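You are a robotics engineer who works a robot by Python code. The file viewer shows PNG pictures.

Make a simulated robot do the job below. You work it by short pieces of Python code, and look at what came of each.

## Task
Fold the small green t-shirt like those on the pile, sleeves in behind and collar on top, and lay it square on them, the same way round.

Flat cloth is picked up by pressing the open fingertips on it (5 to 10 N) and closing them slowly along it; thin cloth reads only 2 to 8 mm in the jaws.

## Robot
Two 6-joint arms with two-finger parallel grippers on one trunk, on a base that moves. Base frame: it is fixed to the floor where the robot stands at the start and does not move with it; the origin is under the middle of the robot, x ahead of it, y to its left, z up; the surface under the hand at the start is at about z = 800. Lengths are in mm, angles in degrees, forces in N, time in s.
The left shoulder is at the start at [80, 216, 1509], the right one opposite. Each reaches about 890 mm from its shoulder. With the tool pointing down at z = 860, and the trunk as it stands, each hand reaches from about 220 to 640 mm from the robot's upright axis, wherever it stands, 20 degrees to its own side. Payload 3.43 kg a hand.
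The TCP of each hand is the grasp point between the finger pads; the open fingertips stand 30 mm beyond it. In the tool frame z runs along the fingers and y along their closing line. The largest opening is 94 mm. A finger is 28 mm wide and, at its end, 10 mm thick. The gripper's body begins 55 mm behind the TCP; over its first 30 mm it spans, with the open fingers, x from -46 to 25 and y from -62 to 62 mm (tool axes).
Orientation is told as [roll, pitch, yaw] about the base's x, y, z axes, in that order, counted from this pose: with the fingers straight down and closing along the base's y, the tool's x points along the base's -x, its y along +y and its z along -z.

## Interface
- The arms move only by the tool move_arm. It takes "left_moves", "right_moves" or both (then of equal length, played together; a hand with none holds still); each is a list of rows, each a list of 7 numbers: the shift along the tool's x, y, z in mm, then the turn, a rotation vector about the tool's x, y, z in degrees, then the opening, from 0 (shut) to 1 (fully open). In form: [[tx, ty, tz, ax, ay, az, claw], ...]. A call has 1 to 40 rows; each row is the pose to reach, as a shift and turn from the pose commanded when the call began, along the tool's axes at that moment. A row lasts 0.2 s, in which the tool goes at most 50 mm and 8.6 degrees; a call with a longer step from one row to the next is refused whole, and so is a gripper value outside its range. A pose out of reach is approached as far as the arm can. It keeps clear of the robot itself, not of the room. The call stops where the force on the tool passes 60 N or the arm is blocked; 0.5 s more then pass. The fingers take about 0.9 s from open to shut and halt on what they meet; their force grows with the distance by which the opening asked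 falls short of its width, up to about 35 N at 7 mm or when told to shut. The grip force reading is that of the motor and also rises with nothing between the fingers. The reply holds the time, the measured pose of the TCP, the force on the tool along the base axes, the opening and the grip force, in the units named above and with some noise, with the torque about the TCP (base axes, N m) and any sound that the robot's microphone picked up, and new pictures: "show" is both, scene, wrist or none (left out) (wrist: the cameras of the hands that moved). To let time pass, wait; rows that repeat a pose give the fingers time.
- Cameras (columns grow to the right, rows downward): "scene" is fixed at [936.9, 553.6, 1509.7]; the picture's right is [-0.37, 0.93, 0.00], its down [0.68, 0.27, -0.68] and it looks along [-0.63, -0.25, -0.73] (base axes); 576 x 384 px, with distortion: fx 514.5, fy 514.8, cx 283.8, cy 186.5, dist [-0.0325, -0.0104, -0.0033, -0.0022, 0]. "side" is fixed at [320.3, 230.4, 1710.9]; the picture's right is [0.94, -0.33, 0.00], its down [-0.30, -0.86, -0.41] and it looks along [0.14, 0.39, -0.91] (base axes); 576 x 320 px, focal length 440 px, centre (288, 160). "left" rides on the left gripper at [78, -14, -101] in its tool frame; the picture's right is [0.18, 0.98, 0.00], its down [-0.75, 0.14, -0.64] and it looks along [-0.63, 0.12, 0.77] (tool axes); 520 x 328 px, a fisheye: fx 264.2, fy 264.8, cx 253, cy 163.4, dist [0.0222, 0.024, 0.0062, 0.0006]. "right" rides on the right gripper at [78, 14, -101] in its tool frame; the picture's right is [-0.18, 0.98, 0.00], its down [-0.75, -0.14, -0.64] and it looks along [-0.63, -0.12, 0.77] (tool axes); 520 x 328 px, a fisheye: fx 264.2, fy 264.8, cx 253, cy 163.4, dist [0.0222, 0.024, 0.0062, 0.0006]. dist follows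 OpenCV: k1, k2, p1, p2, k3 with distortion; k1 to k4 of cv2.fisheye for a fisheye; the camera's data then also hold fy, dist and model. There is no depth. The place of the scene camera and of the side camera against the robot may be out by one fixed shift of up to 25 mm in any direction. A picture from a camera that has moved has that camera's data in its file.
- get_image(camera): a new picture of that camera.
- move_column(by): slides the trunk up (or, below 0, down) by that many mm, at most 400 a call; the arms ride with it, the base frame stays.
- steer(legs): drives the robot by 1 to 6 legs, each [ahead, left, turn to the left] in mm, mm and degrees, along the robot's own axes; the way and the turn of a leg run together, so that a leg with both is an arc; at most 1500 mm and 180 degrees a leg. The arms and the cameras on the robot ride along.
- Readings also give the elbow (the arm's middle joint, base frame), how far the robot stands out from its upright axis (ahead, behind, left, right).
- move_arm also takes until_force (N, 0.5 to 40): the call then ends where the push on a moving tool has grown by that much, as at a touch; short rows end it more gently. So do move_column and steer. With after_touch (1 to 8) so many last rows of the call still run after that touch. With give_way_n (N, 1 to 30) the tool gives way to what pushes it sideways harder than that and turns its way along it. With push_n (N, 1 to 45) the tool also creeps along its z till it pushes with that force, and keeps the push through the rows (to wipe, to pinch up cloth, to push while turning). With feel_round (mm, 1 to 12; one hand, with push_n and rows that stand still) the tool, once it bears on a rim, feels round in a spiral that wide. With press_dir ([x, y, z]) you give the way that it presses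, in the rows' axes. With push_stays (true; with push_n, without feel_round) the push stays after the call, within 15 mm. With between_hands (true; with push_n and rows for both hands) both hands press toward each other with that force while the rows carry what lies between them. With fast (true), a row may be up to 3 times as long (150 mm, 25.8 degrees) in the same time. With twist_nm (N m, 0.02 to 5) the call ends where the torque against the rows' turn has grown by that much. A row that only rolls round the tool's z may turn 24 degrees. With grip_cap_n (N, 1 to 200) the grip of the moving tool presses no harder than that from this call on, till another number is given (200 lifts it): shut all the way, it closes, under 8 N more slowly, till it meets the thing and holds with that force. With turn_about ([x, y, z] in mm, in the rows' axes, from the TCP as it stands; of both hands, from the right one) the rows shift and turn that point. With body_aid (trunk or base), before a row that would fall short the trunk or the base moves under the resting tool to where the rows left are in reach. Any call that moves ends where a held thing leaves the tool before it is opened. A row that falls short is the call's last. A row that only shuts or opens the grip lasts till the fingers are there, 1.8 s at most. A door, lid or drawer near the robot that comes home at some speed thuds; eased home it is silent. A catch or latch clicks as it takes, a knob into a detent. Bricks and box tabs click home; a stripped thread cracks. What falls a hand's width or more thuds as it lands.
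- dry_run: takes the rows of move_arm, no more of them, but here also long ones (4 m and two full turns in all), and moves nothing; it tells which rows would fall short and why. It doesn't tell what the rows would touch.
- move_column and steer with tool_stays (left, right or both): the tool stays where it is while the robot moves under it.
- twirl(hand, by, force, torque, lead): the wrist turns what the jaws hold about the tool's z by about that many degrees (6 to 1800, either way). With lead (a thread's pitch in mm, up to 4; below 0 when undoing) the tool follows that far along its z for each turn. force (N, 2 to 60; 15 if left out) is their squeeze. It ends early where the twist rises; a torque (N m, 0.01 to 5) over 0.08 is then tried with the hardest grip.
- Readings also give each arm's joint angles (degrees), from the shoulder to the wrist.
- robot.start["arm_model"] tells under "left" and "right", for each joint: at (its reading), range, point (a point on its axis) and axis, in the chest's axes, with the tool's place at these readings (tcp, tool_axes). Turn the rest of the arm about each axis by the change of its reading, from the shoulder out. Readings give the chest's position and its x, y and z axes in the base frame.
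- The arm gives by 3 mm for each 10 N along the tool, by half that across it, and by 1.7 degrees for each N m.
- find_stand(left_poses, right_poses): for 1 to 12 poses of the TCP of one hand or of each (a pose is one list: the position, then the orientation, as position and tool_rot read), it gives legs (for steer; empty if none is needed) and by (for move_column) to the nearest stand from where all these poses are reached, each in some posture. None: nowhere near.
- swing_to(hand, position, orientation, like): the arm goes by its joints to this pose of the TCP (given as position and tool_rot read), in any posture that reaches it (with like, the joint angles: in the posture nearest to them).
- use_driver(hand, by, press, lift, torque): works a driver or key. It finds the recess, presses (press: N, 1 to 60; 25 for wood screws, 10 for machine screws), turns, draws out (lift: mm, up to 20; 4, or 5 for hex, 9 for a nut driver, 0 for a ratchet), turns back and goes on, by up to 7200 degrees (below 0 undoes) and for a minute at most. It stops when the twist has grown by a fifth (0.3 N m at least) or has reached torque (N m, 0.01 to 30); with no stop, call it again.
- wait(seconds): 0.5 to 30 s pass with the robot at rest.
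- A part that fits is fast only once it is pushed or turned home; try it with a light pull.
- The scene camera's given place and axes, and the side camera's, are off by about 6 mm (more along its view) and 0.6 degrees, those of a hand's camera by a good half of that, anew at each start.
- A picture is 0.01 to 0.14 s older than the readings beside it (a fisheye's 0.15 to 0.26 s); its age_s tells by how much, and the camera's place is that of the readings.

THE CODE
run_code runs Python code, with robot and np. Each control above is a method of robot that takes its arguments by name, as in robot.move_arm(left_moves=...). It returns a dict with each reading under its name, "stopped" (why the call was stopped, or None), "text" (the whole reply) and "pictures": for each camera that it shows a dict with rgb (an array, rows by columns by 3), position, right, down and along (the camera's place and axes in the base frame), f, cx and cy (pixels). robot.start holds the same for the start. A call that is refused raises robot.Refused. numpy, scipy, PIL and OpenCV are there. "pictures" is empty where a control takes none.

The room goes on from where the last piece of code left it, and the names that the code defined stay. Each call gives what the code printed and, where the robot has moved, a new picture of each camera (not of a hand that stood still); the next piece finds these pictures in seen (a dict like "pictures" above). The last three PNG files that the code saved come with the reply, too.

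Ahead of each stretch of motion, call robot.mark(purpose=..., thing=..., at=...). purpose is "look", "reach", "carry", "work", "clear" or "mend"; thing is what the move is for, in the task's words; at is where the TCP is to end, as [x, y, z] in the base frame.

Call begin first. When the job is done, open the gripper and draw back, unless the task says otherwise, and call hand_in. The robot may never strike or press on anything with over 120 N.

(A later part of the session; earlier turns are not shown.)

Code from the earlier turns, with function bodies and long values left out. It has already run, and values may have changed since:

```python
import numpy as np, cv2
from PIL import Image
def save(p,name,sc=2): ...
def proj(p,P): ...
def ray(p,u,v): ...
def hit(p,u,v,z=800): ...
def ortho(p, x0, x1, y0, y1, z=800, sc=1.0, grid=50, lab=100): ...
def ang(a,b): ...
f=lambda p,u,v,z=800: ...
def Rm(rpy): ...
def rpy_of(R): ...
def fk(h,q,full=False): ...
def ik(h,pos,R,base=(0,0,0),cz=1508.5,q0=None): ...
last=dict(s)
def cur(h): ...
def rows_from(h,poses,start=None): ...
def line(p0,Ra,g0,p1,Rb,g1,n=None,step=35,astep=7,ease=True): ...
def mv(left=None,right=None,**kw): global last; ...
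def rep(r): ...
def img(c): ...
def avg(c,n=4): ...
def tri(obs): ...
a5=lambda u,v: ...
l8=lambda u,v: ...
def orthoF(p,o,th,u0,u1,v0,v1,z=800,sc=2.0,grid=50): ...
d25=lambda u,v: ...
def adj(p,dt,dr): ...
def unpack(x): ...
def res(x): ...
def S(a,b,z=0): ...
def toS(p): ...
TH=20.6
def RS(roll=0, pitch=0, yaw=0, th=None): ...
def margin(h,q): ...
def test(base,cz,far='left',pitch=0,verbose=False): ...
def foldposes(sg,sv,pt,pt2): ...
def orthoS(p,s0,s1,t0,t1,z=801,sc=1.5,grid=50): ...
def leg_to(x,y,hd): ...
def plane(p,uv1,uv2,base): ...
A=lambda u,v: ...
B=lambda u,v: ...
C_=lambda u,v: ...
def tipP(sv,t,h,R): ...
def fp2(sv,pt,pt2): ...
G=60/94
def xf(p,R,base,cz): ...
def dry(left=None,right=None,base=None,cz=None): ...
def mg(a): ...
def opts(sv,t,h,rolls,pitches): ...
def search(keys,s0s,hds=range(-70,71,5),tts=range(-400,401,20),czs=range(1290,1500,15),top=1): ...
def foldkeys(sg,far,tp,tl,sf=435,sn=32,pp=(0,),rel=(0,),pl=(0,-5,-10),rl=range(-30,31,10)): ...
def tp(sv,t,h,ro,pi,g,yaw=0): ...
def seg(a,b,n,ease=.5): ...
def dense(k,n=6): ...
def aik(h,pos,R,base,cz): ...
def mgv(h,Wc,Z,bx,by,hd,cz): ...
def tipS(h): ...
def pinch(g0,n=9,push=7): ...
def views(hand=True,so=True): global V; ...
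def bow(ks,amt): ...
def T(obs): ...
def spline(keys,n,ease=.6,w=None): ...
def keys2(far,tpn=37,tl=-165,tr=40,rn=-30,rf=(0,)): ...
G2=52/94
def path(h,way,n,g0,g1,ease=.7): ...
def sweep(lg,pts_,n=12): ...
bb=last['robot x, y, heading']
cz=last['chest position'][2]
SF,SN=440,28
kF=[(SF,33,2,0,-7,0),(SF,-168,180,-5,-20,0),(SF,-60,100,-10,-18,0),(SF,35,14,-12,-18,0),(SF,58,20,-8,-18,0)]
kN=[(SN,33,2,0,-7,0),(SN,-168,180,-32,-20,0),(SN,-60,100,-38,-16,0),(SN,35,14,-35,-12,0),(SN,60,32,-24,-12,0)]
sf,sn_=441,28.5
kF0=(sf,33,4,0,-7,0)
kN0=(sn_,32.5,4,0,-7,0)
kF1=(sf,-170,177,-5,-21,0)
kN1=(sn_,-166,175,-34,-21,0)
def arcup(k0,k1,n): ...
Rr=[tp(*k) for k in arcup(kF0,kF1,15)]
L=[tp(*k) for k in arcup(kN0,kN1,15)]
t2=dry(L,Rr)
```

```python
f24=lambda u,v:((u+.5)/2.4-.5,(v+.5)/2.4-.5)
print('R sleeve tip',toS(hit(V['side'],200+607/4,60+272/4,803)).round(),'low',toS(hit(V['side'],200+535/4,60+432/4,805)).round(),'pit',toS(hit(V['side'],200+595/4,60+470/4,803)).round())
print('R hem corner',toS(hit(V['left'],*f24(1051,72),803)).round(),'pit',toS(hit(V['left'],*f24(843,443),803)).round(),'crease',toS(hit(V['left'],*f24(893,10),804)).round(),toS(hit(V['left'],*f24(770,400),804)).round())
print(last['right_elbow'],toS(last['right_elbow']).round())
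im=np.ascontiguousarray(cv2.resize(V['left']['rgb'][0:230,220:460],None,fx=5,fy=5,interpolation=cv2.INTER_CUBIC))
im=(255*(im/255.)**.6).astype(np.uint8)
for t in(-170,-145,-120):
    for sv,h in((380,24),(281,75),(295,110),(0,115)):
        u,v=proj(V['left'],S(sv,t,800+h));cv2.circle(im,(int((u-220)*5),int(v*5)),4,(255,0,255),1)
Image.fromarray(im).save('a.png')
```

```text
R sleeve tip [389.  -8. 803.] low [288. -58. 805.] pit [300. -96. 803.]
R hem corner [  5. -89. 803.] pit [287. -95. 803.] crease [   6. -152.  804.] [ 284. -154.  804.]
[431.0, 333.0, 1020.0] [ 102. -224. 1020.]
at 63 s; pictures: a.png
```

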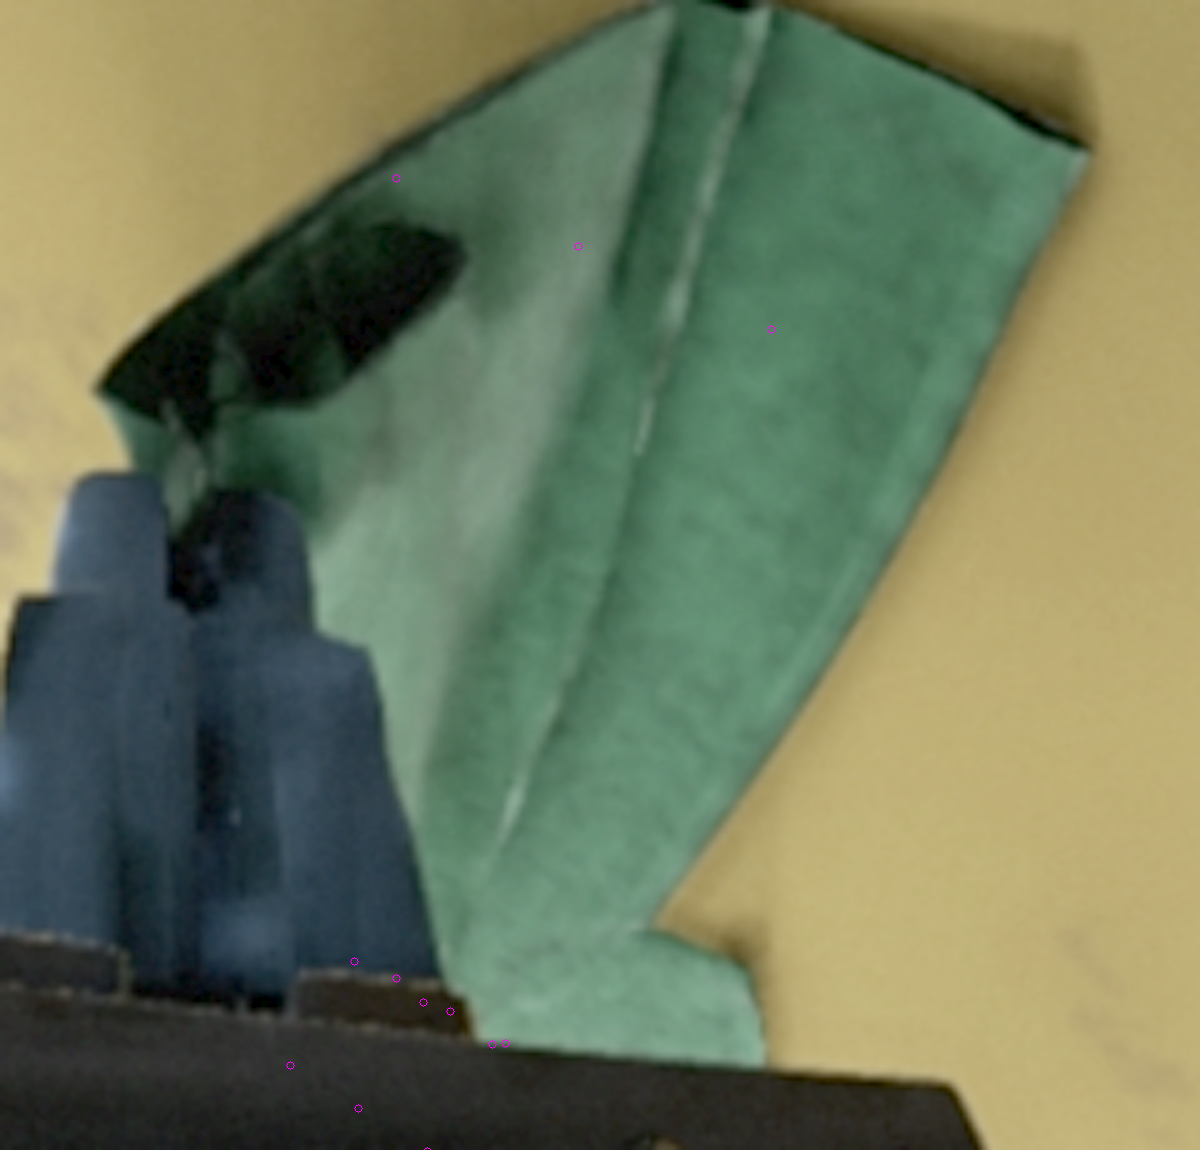

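```python
kF=[(sf+1,-170,173,-5,-20.5,0),(sf+.5,-166,149,-8,-20,0),(sf,-128,112,-12,-19,0),(sf,-72,57,-15,-18,0),(sf,-25,27,-15,-18,0),(sf,12,14,-14,-18,0)]
kN=[(sn_+1,-166,172,-34,-21,0),(sn_+1,-164,149,-35,-20,0),(sn_+1,-128,112,-38,-18,0),(sn_+1,-72,55,-42,-15,0),(sn_+1,-25,26,-40,-13,0),(sn_+1,14,15,-36,-12,0)]
w=[0,26,79,158,214,256]
Rr=[tp(*k) for k in spline(kF,21,w=w)];L=[tp(*k) for k in spline(kN,21,w=w)]
print([round(float(mg(aik('left',p,R,bb,cz))),1) for p,R,g in L]);print([round(float(mg(aik('right',p,R,bb,cz))),1) for p,R,g in Rr])
t2=dry(L,Rr);print(t2)
if 'every row' in t2:
    robot.mark(purpose='work',thing='small green t-shirt, fold left side in behind',at=[float(x) for x in Rr[-1][0]])
    mv(L,Rr);print(tipS('left'),tipS('right'))
    views()
    Image.fromarray(orthoS(V['side'],-60,560,-300,300,z=808,sc=1.6)).save('a.png')
    Image.fromarray(orthoS(V['scene'],-60,400,-300,300,z=808,sc=1.6)).save('b.png')
    Image.fromarray(np.vstack([cv2.resize(V[c]['rgb'][0:220],None,fx=2.4,fy=2.4,interpolation=cv2.INTER_CUBIC) for c in('left','right')])).save('c.png')
```

```text
[2.5, 2.7, 3.1, 3.8, 5.2, 7.3, 9.5, 11.4, 13.4, 15.5, 17.1, 17.0, 16.7, 16.4, 16.0, 15.6, 15.2, 14.8, 14.5, 14.2, 14.0]
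[5.2, 6.1, 7.1, 8.1, 9.1, 10.1, 11.2, 12.5, 14.0, 15.5, 17.1, 18.7, 20.4, 18.2, 15.9, 13.8, 12.0, 10.5, 9.3, 8.3, 7.6]
every row is in reach
t 67.7 stopped None
  left [268.6, 545.5, 838.7] [-35.8, -12.1, 20.3] F [-0.5, -2.0, -0.5] w 3.6 g 34.9 q [-28.3, 11.6, 0.0, 89.9, 38.3, -101.2, -15.9]
  right [654.8, 676.4, 841.5] [-14.5, -18.4, 20.7] F [0.7, -0.8, -0.7] w 4.3 g 34.8 q [10.7, 40.4, 0.0, 48.9, -22.7, -84.0, 40.7]
  base [37.3, 216.8, 68.3] chest [38.1, 216.9, 1322.4]
  > left joints allow a turn about the tool's z of: [150.0, -180.0]
  > right joints allow a turn about the tool's z of: [130.0, -210.0]
[29.56863636 14.94927831 14.90866182] [441.30337632  11.67803446  13.94043785]
at 68 s; pictures: scene, right, left, side, a.png, b.png, c.png
```

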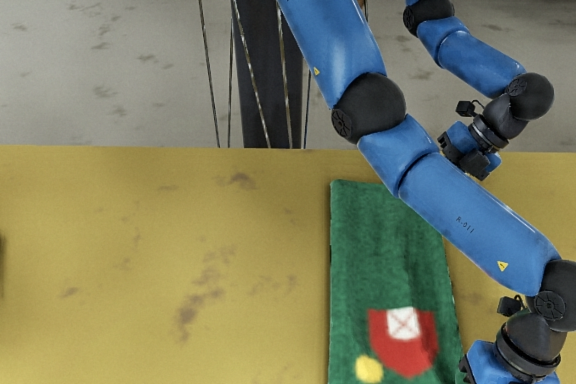

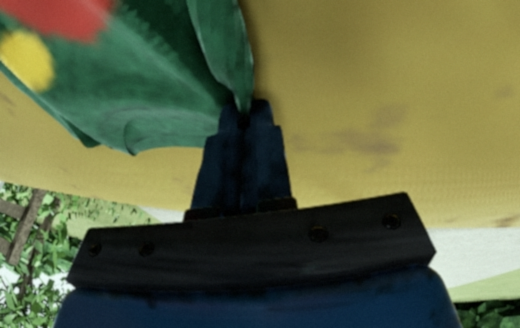

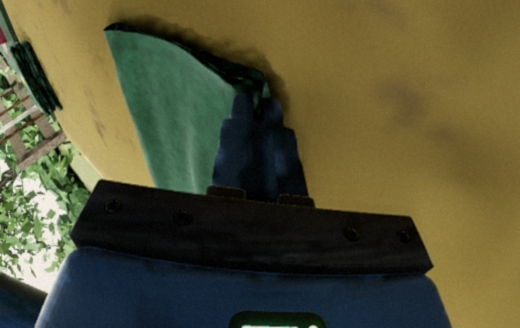

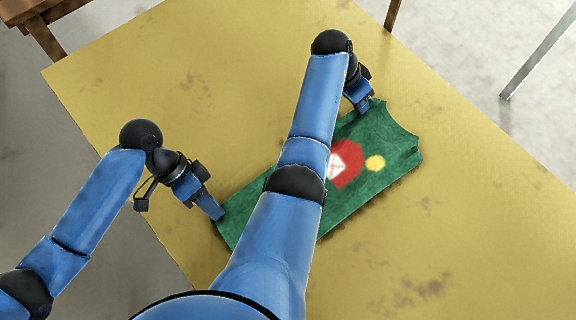

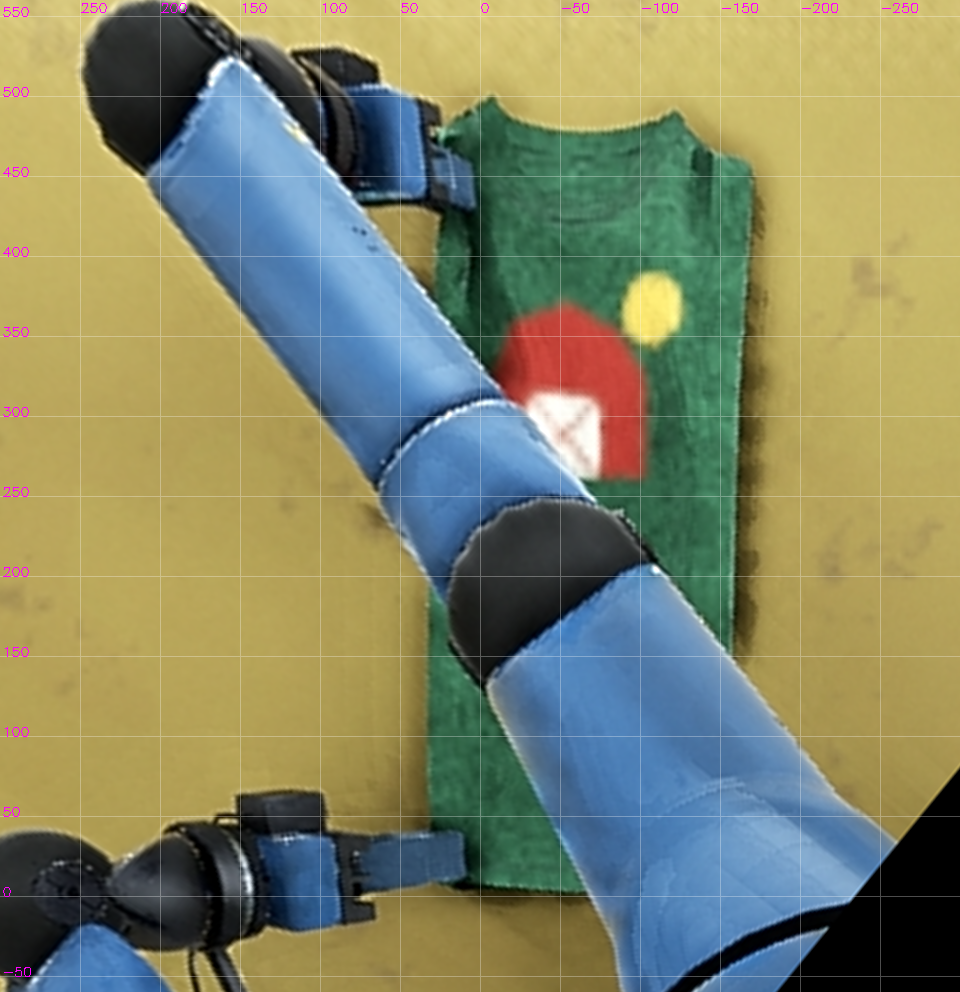

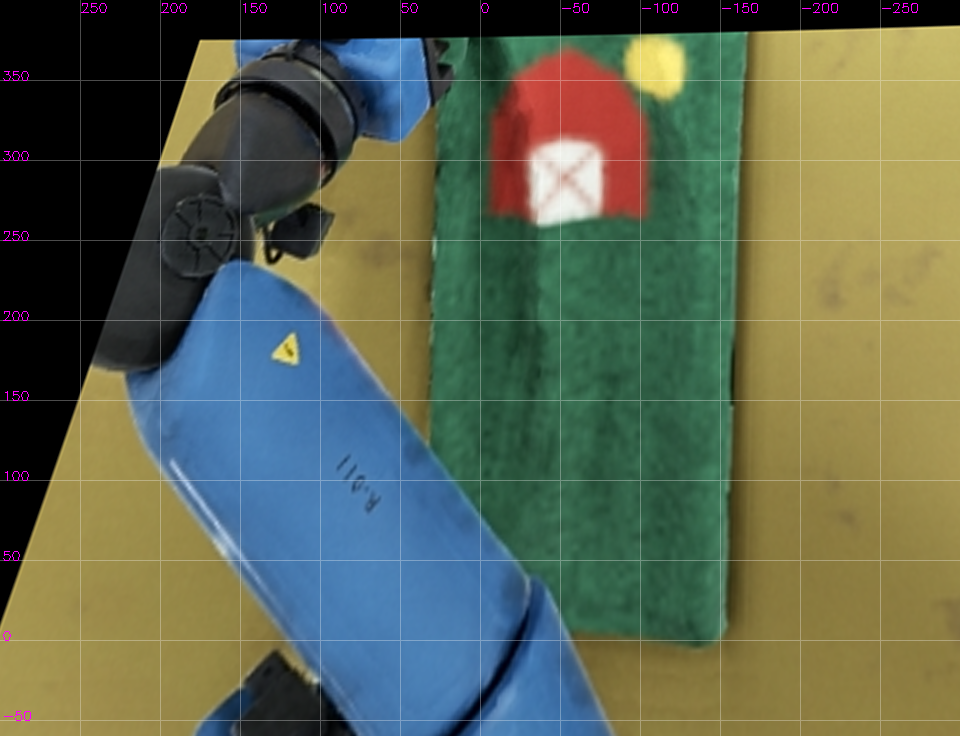

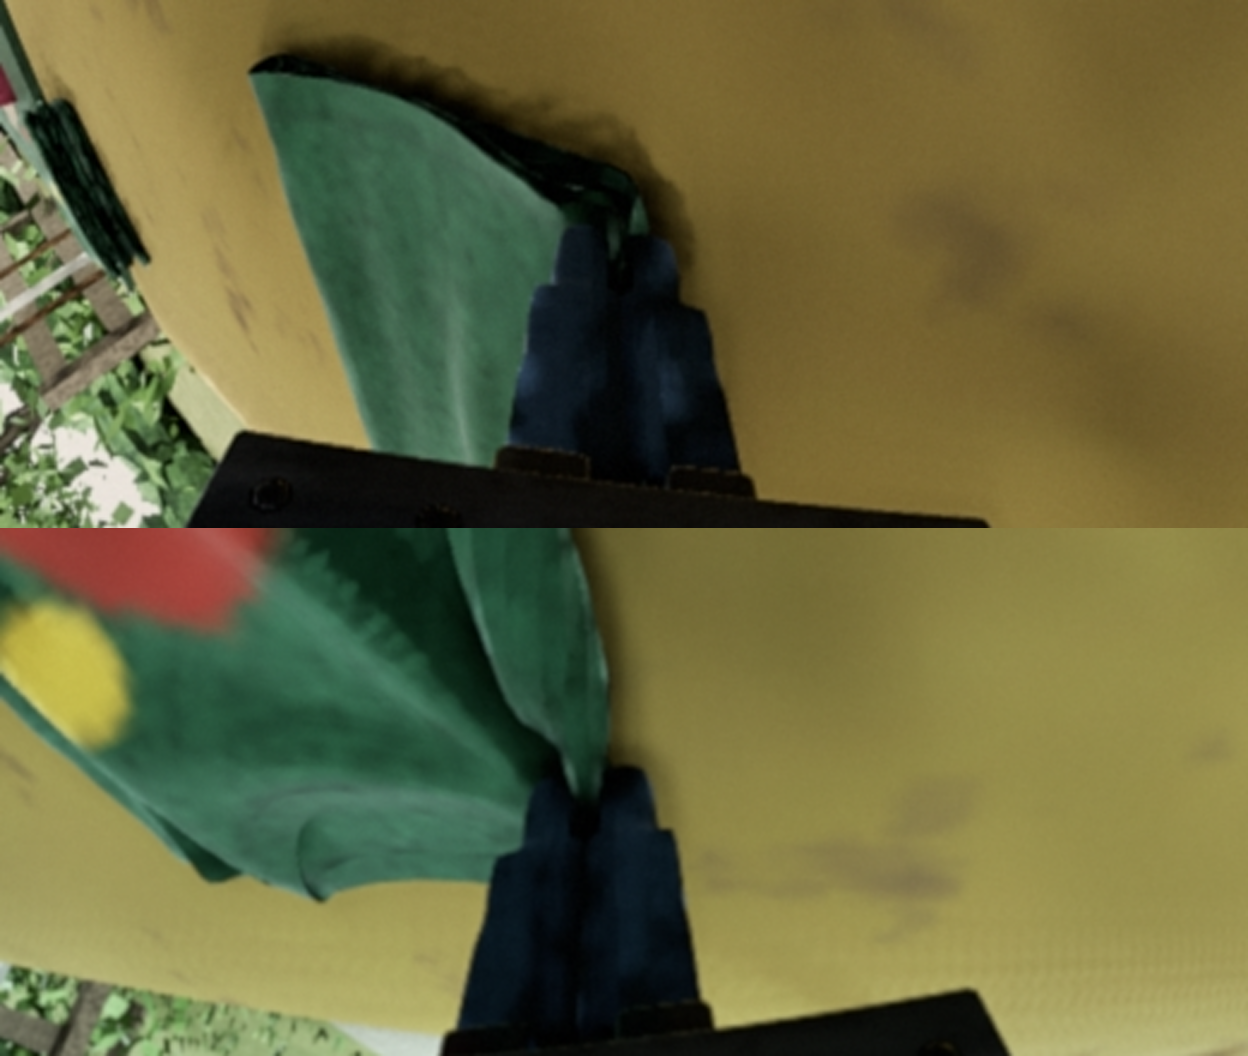

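```python
def blob(p,kind):
    im=p['rgb'].astype(int);R_,G_,B_=im[...,0],im[...,1],im[...,2]
    if kind=='white':m=(R_>170)&(G_>170)&(B_>160)
    return m
def cen(p,uv,rad=22):
    im=p['rgb'].astype(float);u,v=int(uv[0]),int(uv[1]);u0,v0=max(u-rad,0),max(v-rad,0);w=im[v0:v+rad,u0:u+rad]
    m=((w[...,0]>140)&(w[...,1]>140)&(w[...,2]<w[...,1]*.75)).astype(np.uint8);n,lab,st,ce=cv2.connectedComponentsWithStats(m)
    k=lab[v-v0,u-u0];return ce[k]+[u0,v0],st[k,4]
a,_=cen(V['side'],(375,163));b,_=cen(V['scene'],(369,369));c,_=cen(V['right'],(25,59),40);print(a,b,c)
print('sun',T([(V['side'],*a),(V['scene'],*b)]),T([(V['side'],*a),(V['scene'],*b),(V['right'],*c)]))
save(V['side']['rgb'][85:260,290:440],'a.png',6);save(V['scene']['rgb'][170:384,310:480],'b.png',5)
im=cv2.resize(V['left']['rgb'][0:130,90:300],None,fx=6,fy=6,interpolation=cv2.INTER_CUBIC);Image.fromarray((255*(im/255.)**.55).astype(np.uint8)).save('c.png')
```

```text
[374.92217899 162.74319066] [368.13376835 369.61990212] [26.65172918 59.59863614]
sun (array([ 363., -110.,   17.]), [np.float64(0.9), np.float64(0.9)]) (array([ 362., -111.,   19.]), [np.float64(1.3), np.float64(2.3), np.float64(2.7)])
at 68 s; pictures: a.png, b.png, c.png
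```

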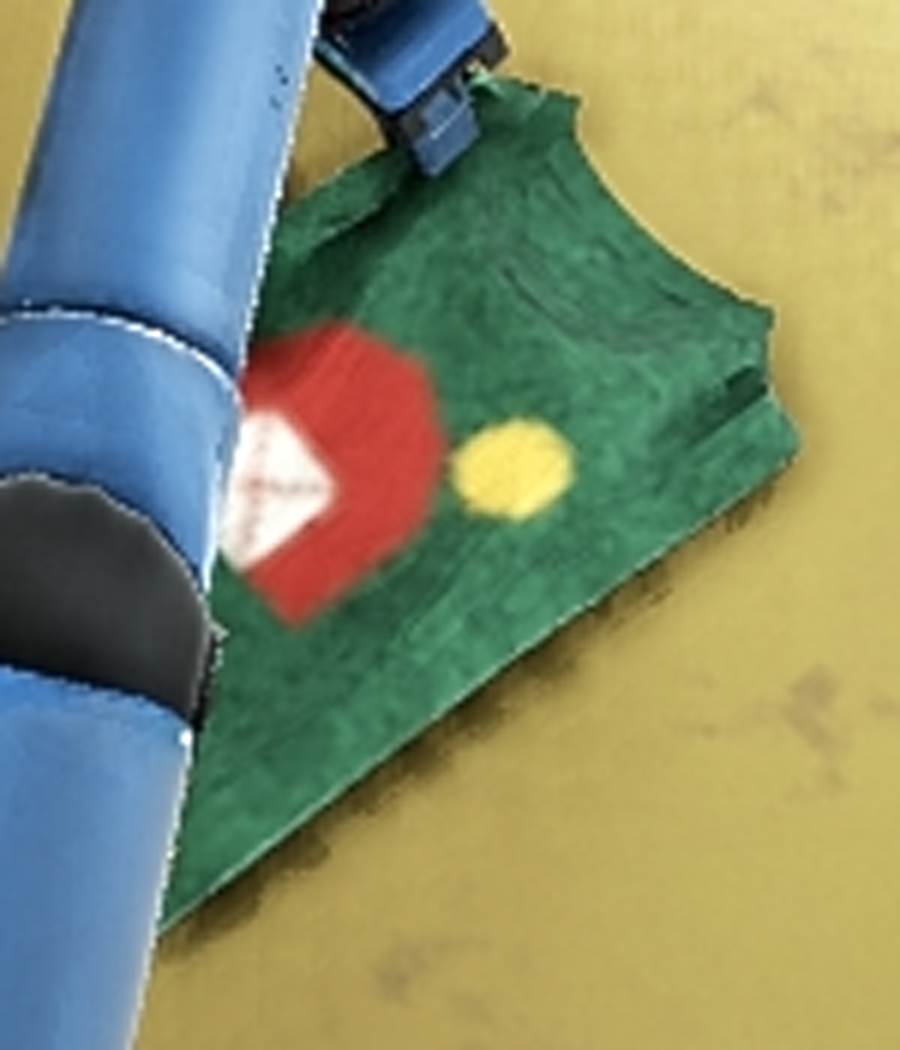

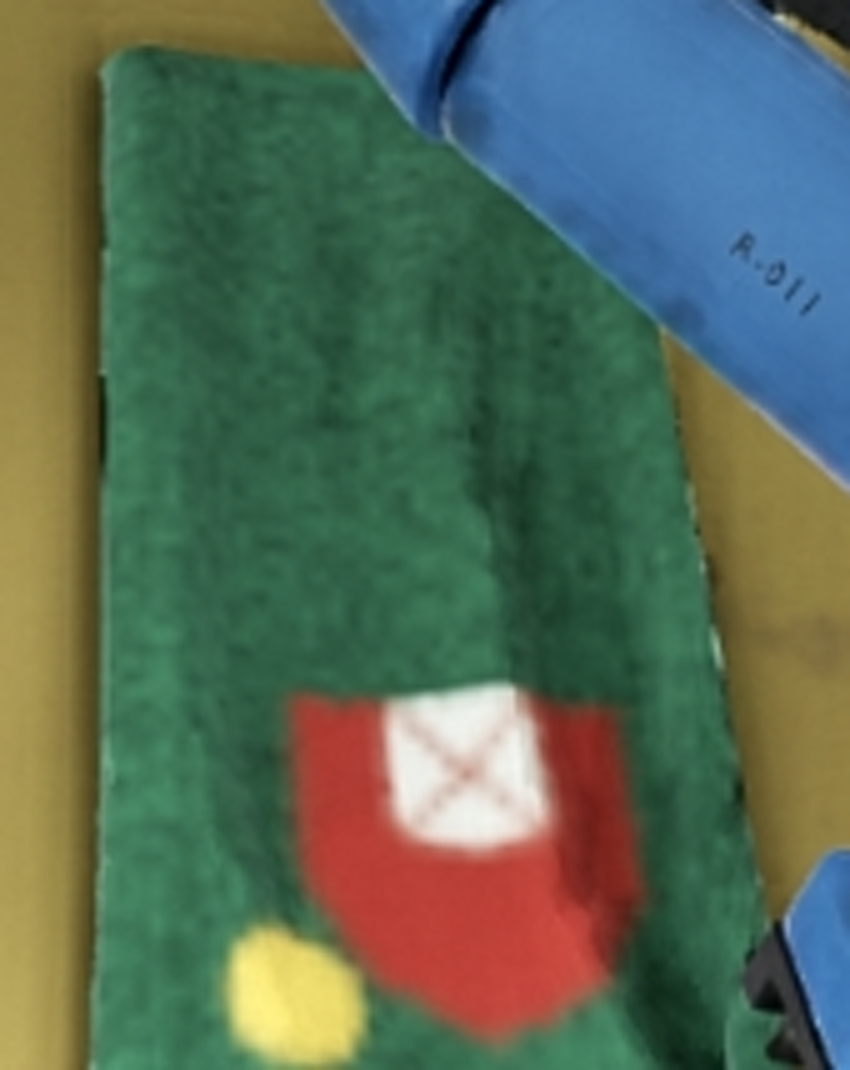

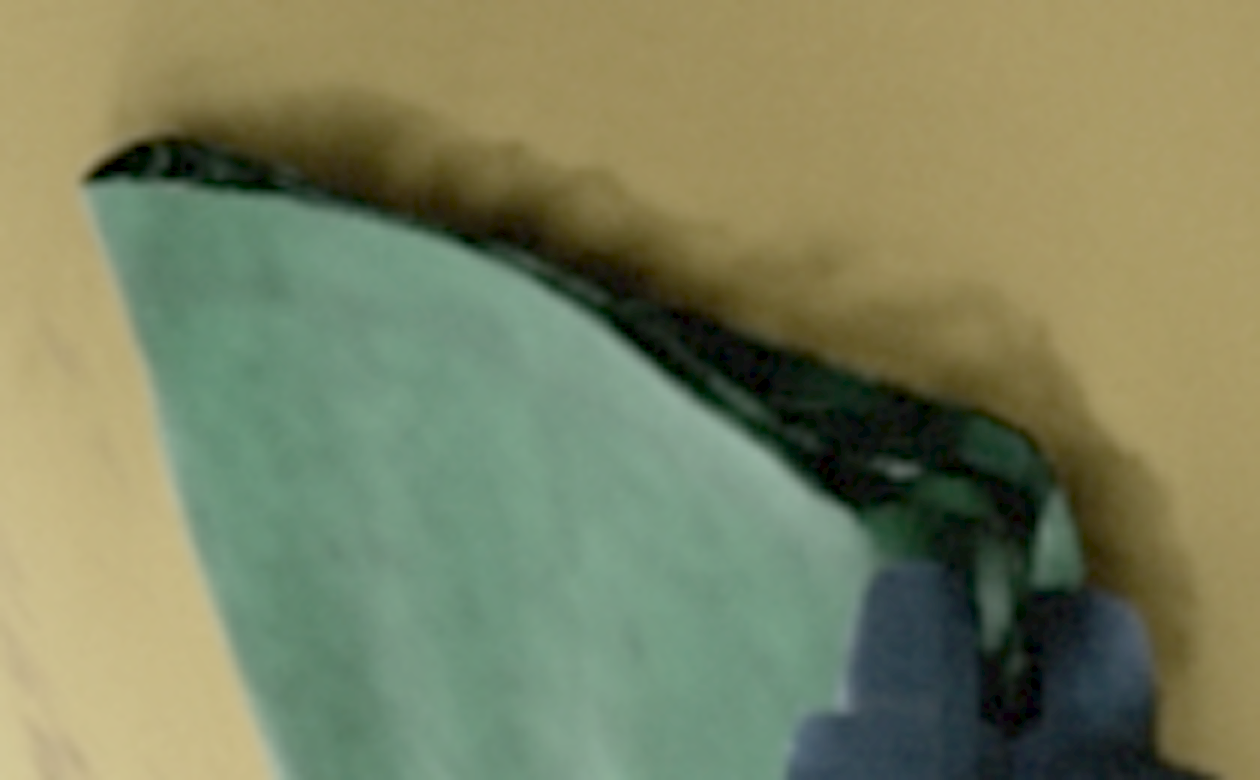

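```python
kF=[(sf,16,13,-14,-18,0),(sf,20,13,-14,-18,0),(sf,22,13,-14,-18,0)]
kN=[(sn_+1,20,14,-36,-12,0),(sn_+1,25,14,-36,-12,0),(sn_+1,27,14,-36,-12,0)]
robot.mark(purpose='work',thing='small green t-shirt, fold left side in behind',at=[float(x) for x in tp(*kF[-1])[0]])
mv([tp(*k) for k in kN],[tp(*k) for k in kF])
kF=[(sf,23,14,-14,-18,.15),(sf,28,16,-13,-18,.35),(sf,34,18,-12,-18,.55),(sf,40,22,-10,-18,G),(sf,43,27,-8,-18,G)]
kN=[(sn_+1,28,18,-35,-12,.15),(sn_+1,33,22,-33,-12,.35),(sn_+1,40,26,-30,-12,.55),(sn_+1,46,31,-27,-12,G),(sn_+1,50,36,-24,-12,G)]
L=[tp(*k) for k in kN];Rr=[tp(*k) for k in kF]
t2=dry(L,Rr);print(t2)
if 'every row' in t2:
    robot.mark(purpose='clear',thing='small green t-shirt',at=[float(x) for x in Rr[-1][0]])
    mv(L,Rr);print(tipS('left'),tipS('right'))
    views()
    Image.fromarray(orthoS(V['side'],-60,560,-300,300,z=808,sc=1.6)).save('a.png')
    Image.fromarray(orthoS(V['scene'],-60,400,-300,300,z=808,sc=1.6)).save('b.png')
```

```text
t 68.6 stopped None
  left [264.5, 556.4, 837.7] [-36.3, -12.2, 20.9] F [1.6, -3.1, -1.3] w 3.6 g 34.6 q [-26.6, 12.1, 0.0, 88.8, 38.8, -101.5, -17.0]
  right [651.3, 685.6, 840.6] [-13.9, -17.8, 20.5] F [1.0, 0.0, -0.4] w 4.3 g 35.1 q [10.1, 42.1, 0.0, 45.8, -22.0, -83.0, 41.6]
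  base [37.3, 216.8, 68.3] chest [38.2, 216.7, 1322.4]
  > left joints allow a turn about the tool's z of: [150.0, -190.0]
  > right joints allow a turn about the tool's z of: [130.0, -210.0]
every row is in reach
t 70.1 stopped None
  left [257.1, 574.0, 863.3] [-23.9, -11.6, 20.4] F [-0.3, -2.3, -3.3] w 60.4 g 0.0 q [-28.9, 11.7, 0.0, 97.9, 27.3, -105.1, -13.1]
  right [644.5, 702.9, 855.1] [-7.8, -18.1, 20.9] F [0.1, 1.3, -1.1] w 60.1 g 0.1 q [10.2, 40.5, 0.0, 52.1, -17.2, -83.1, 39.1]
  base [37.3, 216.8, 68.3] chest [38.2, 217.2, 1322.4]
  > left joints allow a turn about the tool's z of: [150.0, -180.0]
  > right joints allow a turn about the tool's z of: [130.0, -210.0]
[29.29560085 51.07492455 36.43258361] [441.0600763   43.57990676  26.84835775]
at 70 s; pictures: scene, right, left, side, a.png, b.png
```

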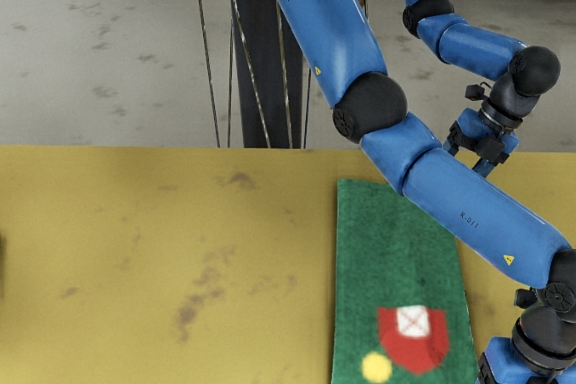

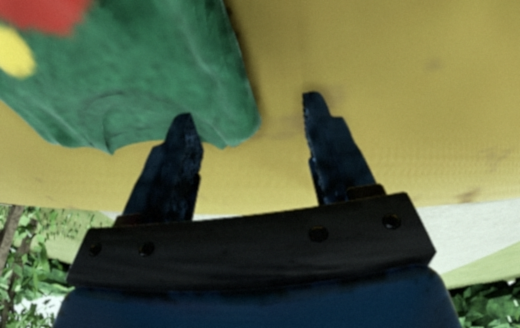

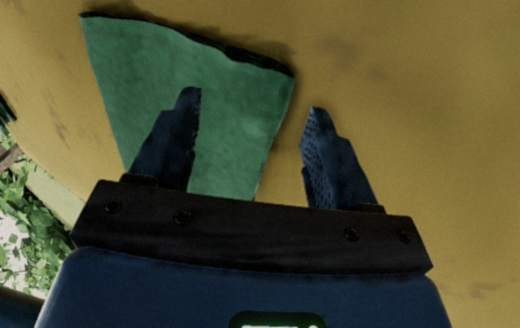

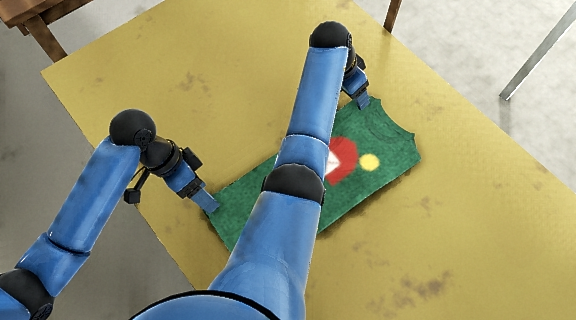

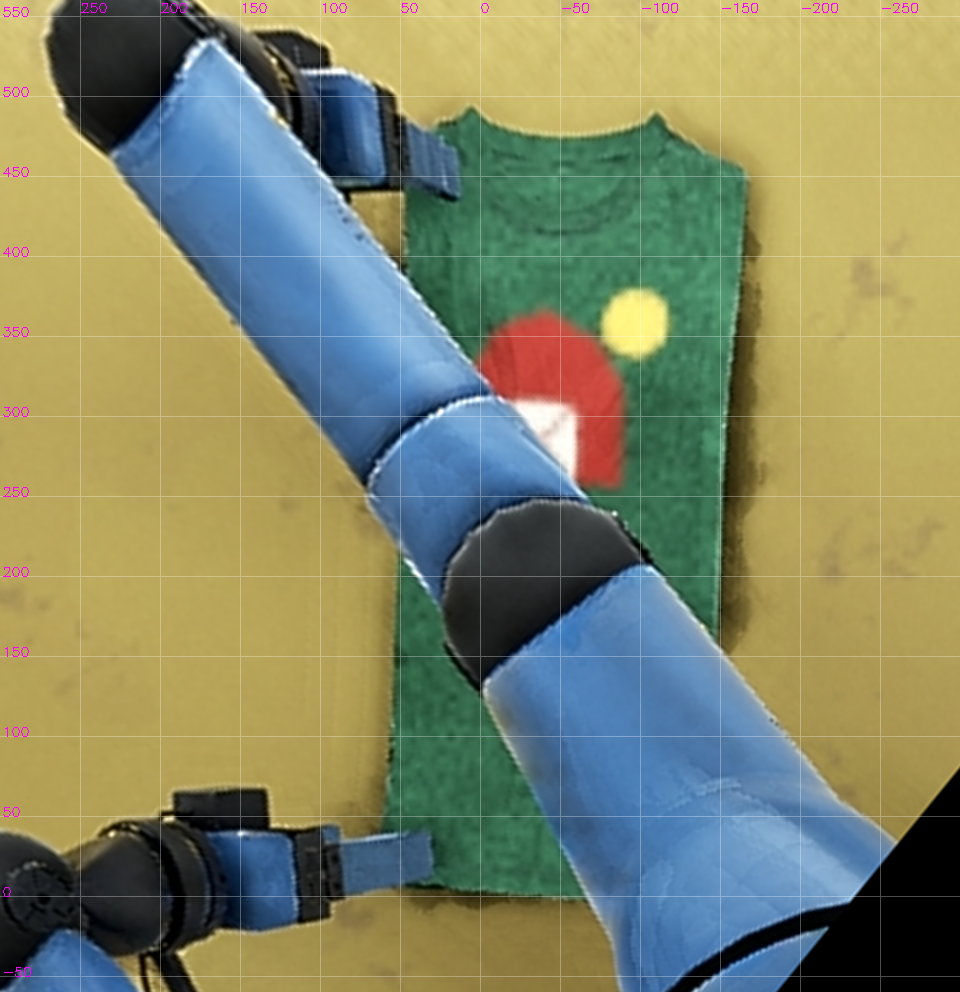

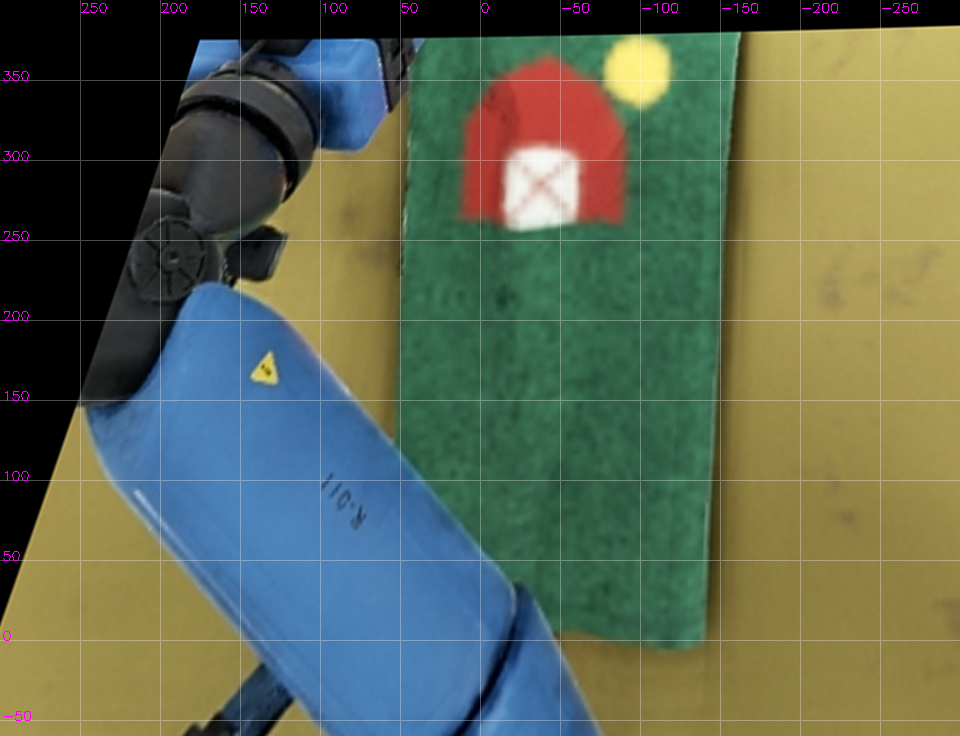

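```python
# strip frame and pile frame
THs=TH-2.2;Os=S(236,-50)
THp=36.3;Op=np.array([780,-140,0.])+(-4)*np.array([-np.sin(np.radians(36)),np.cos(np.radians(36)),0])
def frame(o,th):
    a=np.radians(th);u=np.array([np.cos(a),np.sin(a),0]);v=np.array([-u[1],u[0],0])
    def f(h,x,y,z,pitch,g,half=80):
        sg=1 if h=='left' else -1;R=RS(0,pitch,-90*sg,th=th)
        return (np.array([o[0],o[1],z])+x*u+(y+sg*half)*v-30*R[:,2],R,g)
    return f
Fs=frame(Os,THs);Fp=frame(Op,THp);G3=66/94
def mm(F,ks,B,cz): return [round(float(min(mg(aik(h,*F(h,*k,0)[:2],B,cz)) for h in('left','right'))),1) for k in ks]
ks=[(0,0,806,0),(0,0,880,0),(0,0,1000,-10),(0,0,1110,-22)]
kp=[(60,0,1110,-22),(135,0,1100,-25),(135,0,1055,-27),(20,0,960,-32),(-100,0,875,-35),(-150,0,920,-35)]
for czz in(1380,1410,1440,1470):
    for g_ in((-330,-120,6),(-330,-60,0)):
        b_=S(*g_[:2]);print(czz,g_,mm(Fs,ks,(b_[0],b_[1],TH+g_[2]),czz))
    for g_ in((-405,-900,12),(-405,-950,16)):
        b_=S(*g_[:2]);print(czz,g_,mm(Fp,kp,(b_[0],b_[1],TH+g_[2]),czz))
```

```text
1380 (-330, -120, 6) [15.4, 9.6, -3.3, -11.0]
1380 (-330, -60, 0) [18.0, 9.9, -2.7, -10.2]
1380 (-405, -900, 12) [11.6, 7.1, 7.1, 29.4, 29.5, 25.4]
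1380 (-405, -950, 16) [12.2, 3.3, 3.4, 26.7, 32.7, 29.5]
1410 (-330, -120, 6) [11.2, 14.6, 1.4, -6.5]
1410 (-330, -60, 0) [13.6, 15.0, 2.0, -5.7]
1410 (-405, -900, 12) [15.2, 6.1, 5.6, 26.3, 29.5, 25.4]
1410 (-405, -950, 16) [15.7, 2.4, 1.9, 23.7, 32.7, 29.5]
1440 (-330, -120, 6) [6.7, 17.3, 6.1, -1.9]
1440 (-330, -60, 0) [9.1, 19.9, 6.7, -1.0]
1440 (-405, -900, 12) [18.9, 4.8, 3.8, 22.8, 29.5, 25.4]
1440 (-405, -950, 16) [16.9, 1.1, 0.1, 20.3, 32.0, 29.5]
1470 (-330, -120, 6) [2.0, 13.2, 11.0, 2.8]
1470 (-330, -60, 0) [4.4, 15.7, 11.5, 3.7]
1470 (-405, -900, 12) [18.7, 3.2, 1.6, 19.1, 27.9, 25.4]
1470 (-405, -950, 16) [15.4, -0.5, -2.0, 16.6, 26.9, 29.5]
at 70 s; pictures: none, as the robot has not moved
```

```python
CZ3=1440;b_=S(-330,-100);B3=(b_[0],b_[1],TH+5)
robot.mark(purpose='reach',thing='small green t-shirt, half-length line',at=[float(x) for x in Fs('left',0,0,812,0,G3)[0]])
r=robot.move_column(by=float(CZ3-last['chest position'][2]));last.update(r);rep(r)
cz=last['chest position'][2]
hL=xf(*Fs('left',0,0,885,0,G3)[:2],B3,cz);hR=xf(*Fs('right',0,0,885,0,G3)[:2],B3,cz)
print(toS(hL[0]).round(),toS(hR[0]).round())
L=line(*cur('left'),G,*hL,G3,n=21);Rr=line(*cur('right'),G,*hR,G3,n=21)
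t2=dry(L,Rr);print(t2)
lg=leg_to(*B3);print(lg)
for o in sweep(lg,[hL[0],hR[0]],6):print(o)
if 'every row' in t2:
    r=mv(L,Rr);assert r['stopped'] is None
    r=robot.steer(legs=[leg_to(*B3)]);last.update(r);rep(r);print(tipS('left'),tipS('right'),toS(list(last['robot x, y, heading'][:2])+[0]),last['robot x, y, heading'][2]-TH)
```

```text
t 72.1 stopped None
  left [257.5, 573.5, 980.6] [-23.9, -11.6, 20.4] F [0.2, -1.9, -1.5] w 60.4 g 0.1 q [-29.0, 11.7, 0.0, 97.9, 27.3, -105.1, -13.1]
  right [644.6, 702.6, 972.7] [-7.8, -18.1, 20.9] F [-0.2, 0.2, -0.6] w 60.1 g 0.0 q [10.2, 40.4, 0.0, 52.2, -17.3, -83.2, 39.1]
  base [37.3, 216.8, 68.3] chest [38.2, 217.1, 1440.0]
[ 22. 288. 915.] [126. 166. 915.]
every row is in reach
[22.058364809778016, 96.18632047527804, -42.699999999999996]
[array([-308., -194.]), array([ 22., 288.]), array([126., 166.])]
[array([-316., -180.]), array([ 71., 257.]), array([159., 123.])]
[array([-323., -165.]), array([115., 221.]), array([186.,  77.])]
[array([-328., -149.]), array([155., 179.]), array([208.,  28.])]
[array([-330., -133.]), array([189., 133.]), array([223., -23.])]
[array([-331., -116.]), array([217.,  83.]), array([231., -76.])]
[array([-330., -100.]), array([239.,  30.]), array([ 233., -130.])]
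t 76.8 stopped None
  left [176.8, 784.1, 915.5] [0.0, -0.1, -28.9] F [-1.7, -4.4, -0.1] w 65.3 g 0.0 q [-15.2, 26.9, 0.0, 67.4, 0.1, -94.4, -82.1]
  right [317.3, 707.2, 915.5] [0.1, 0.0, 150.8] F [0.3, -2.5, 0.2] w 65.3 g 0.1 q [-15.9, 23.5, 0.0, 72.8, 0.1, -96.4, -66.5]
  base [37.3, 216.8, 68.3] chest [38.0, 217.2, 1440.0]
  > left joints allow a turn about the tool's z of: [90.0, -250.0]
  > right joints allow a turn about the tool's z of: [230.0, -100.0]
t 79.1 stopped None
  left [472.3, 616.7, 915.4] [-0.1, -0.1, -71.8] F [-1.7, 0.0, -1.6] w 65.3 g 0.0 q [-15.2, 26.9, 0.0, 67.5, 0.1, -94.4, -82.1]
  right [523.2, 465.3, 915.3] [0.2, -0.1, 107.9] F [-1.3, -1.7, 0.0] w 65.3 g 0.1 q [-15.9, 23.5, 0.0, 72.7, 0.1, -96.4, -66.5]
  base [-15.8, 296.9, 25.4] chest [-14.8, 295.8, 1440.0]
[240.23211611  27.45164755  85.40009139] [ 234.56109061 -132.06915045   85.30022846] [-329.12299593 -100.11616215    0.        ] 4.799999999999997
at 79 s; pictures: scene, right, left, side
```

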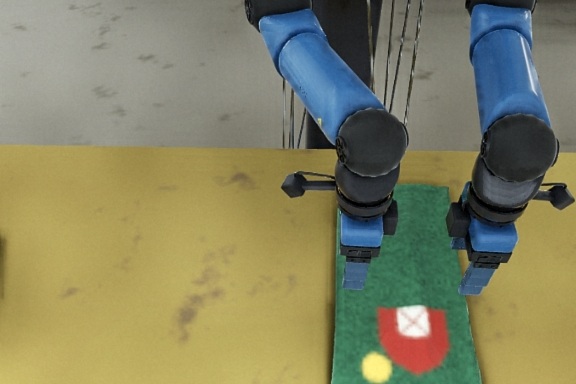

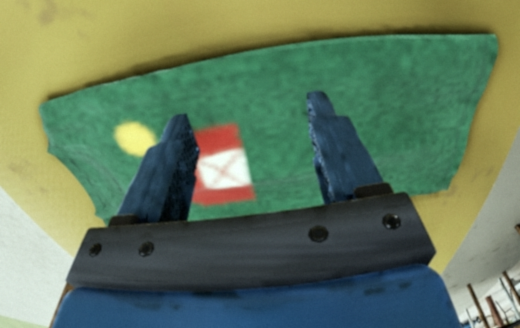

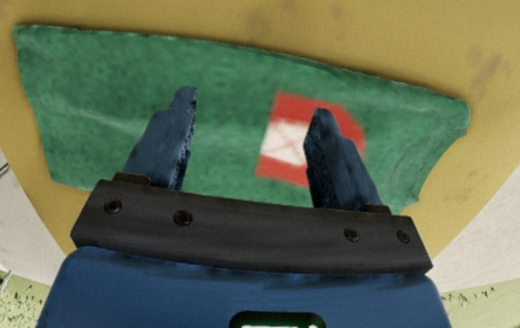

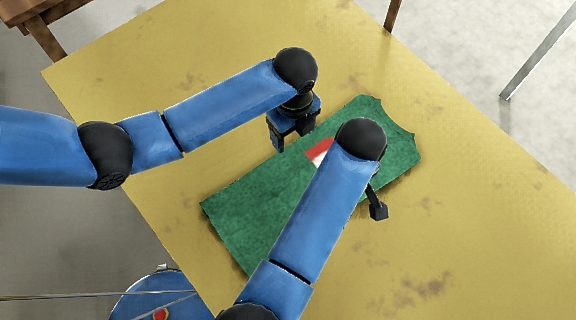

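```python
views()
ims=[orthoF(V[c],Os,THs,-280,290,-140,140,z=810,sc=1.9) for c in('left','side','right')]
Image.fromarray(np.hstack(ims)).save('a.png')
```

```text
at 79 s; pictures: a.png
```

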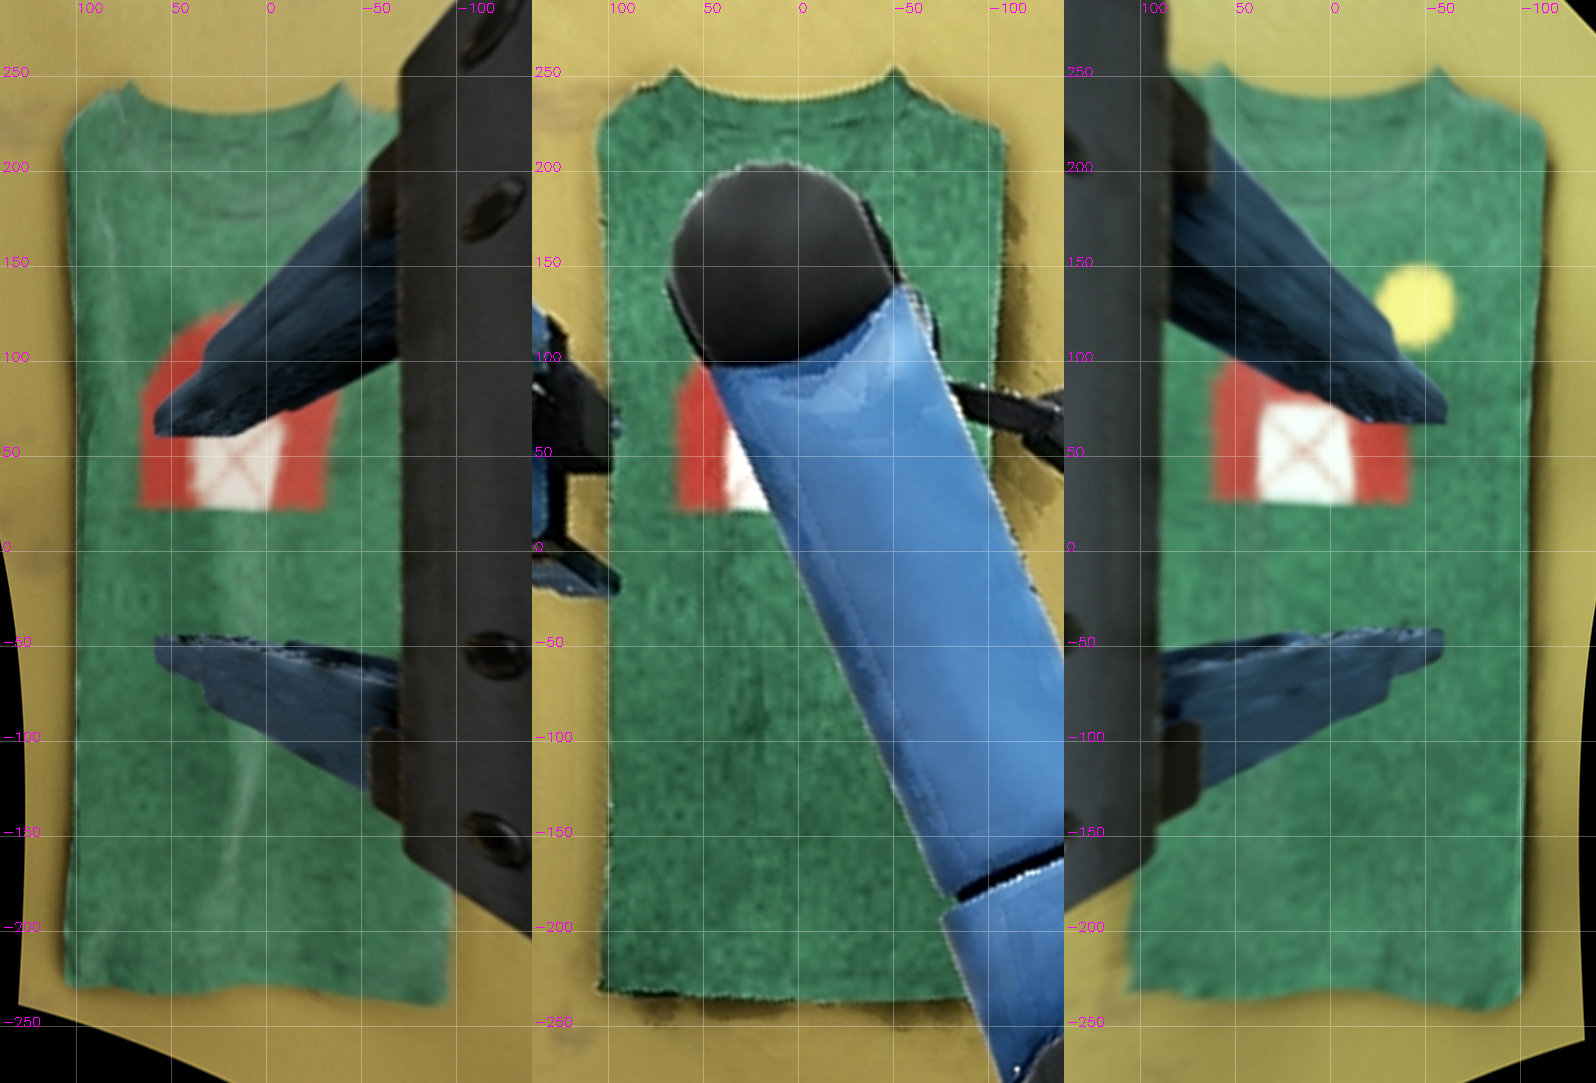

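```python
def toF(o,th,p):
    a=np.radians(th);d=np.array(p)-np.array([o[0],o[1],0]);return np.array([d[0]*np.cos(a)+d[1]*np.sin(a),-d[0]*np.sin(a)+d[1]*np.cos(a),d[2]])
def tipF(o,th): return [toF(o,th,cur(h)[0]+30*cur(h)[1][:,2]).round(1) for h in('left','right')]
L=line(*cur('left'),G3,*Fs('left',0,-1,816,0,G3),n=4);Rr=line(*cur('right'),G3,*Fs('right',0,-1,816,0,G3),n=4)
t2=dry(L,Rr);print(t2)
if 'every row' in t2:
    robot.mark(purpose='reach',thing='small green t-shirt, half-length line',at=[float(x) for x in Fs('left',0,-1,806,0,G3)[0]])
    mv(L,Rr)
    rows=[[0,0,0,0,0,0,G3]]*7
    r=robot.move_arm(left_moves=rows,right_moves=rows,push_n=8);last.update(r);rep(r);print(tipF(Os,THs))
```

```text
every row is in reach
t 80.3 stopped None
  left [470.8, 618.3, 846.5] [0.0, -0.1, -71.8] F [-1.9, 1.4, 0.3] w 65.3 g 0.2 q [-15.0, 29.0, 0.0, 51.5, 0.1, -80.5, -82.3]
  right [520.9, 466.9, 846.2] [-0.2, 0.0, 108.4] F [-0.6, -2.6, 1.2] w 65.3 g 0.1 q [-16.3, 24.8, 0.0, 58.3, -0.1, -82.9, -66.6]
  base [-15.8, 296.8, 25.4] chest [-14.8, 296.3, 1440.1]
  > left joints allow a turn about the tool's z of: [90.0, -250.0]
  > right joints allow a turn about the tool's z of: [230.0, -100.0]
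t 82.1 stopped None
  left [469.8, 618.1, 836.0] [0.0, 0.0, -71.8] F [-2.3, 0.7, 5.3] w 65.3 g 0.0 q [-15.0, 29.9, 0.0, 47.8, 0.0, -77.7, -82.3]
  right [520.8, 466.6, 834.7] [-0.2, 0.0, 108.4] F [-0.9, -3.1, 6.0] w 65.3 g 0.1 q [-16.2, 25.7, 0.0, 54.6, -0.1, -80.1, -66.6]
  base [-15.8, 296.8, 25.4] chest [-16.4, 295.4, 1440.2]
  > left joints allow a turn about the tool's z of: [90.0, -250.0]
  > right joints allow a turn about the tool's z of: [230.0, -100.0]
[array([-6.00e-01,  7.97e+01,  8.06e+02]), array([ 1.000e-01, -8.010e+01,  8.047e+02])]
at 82 s; pictures: scene, right, left, side
```

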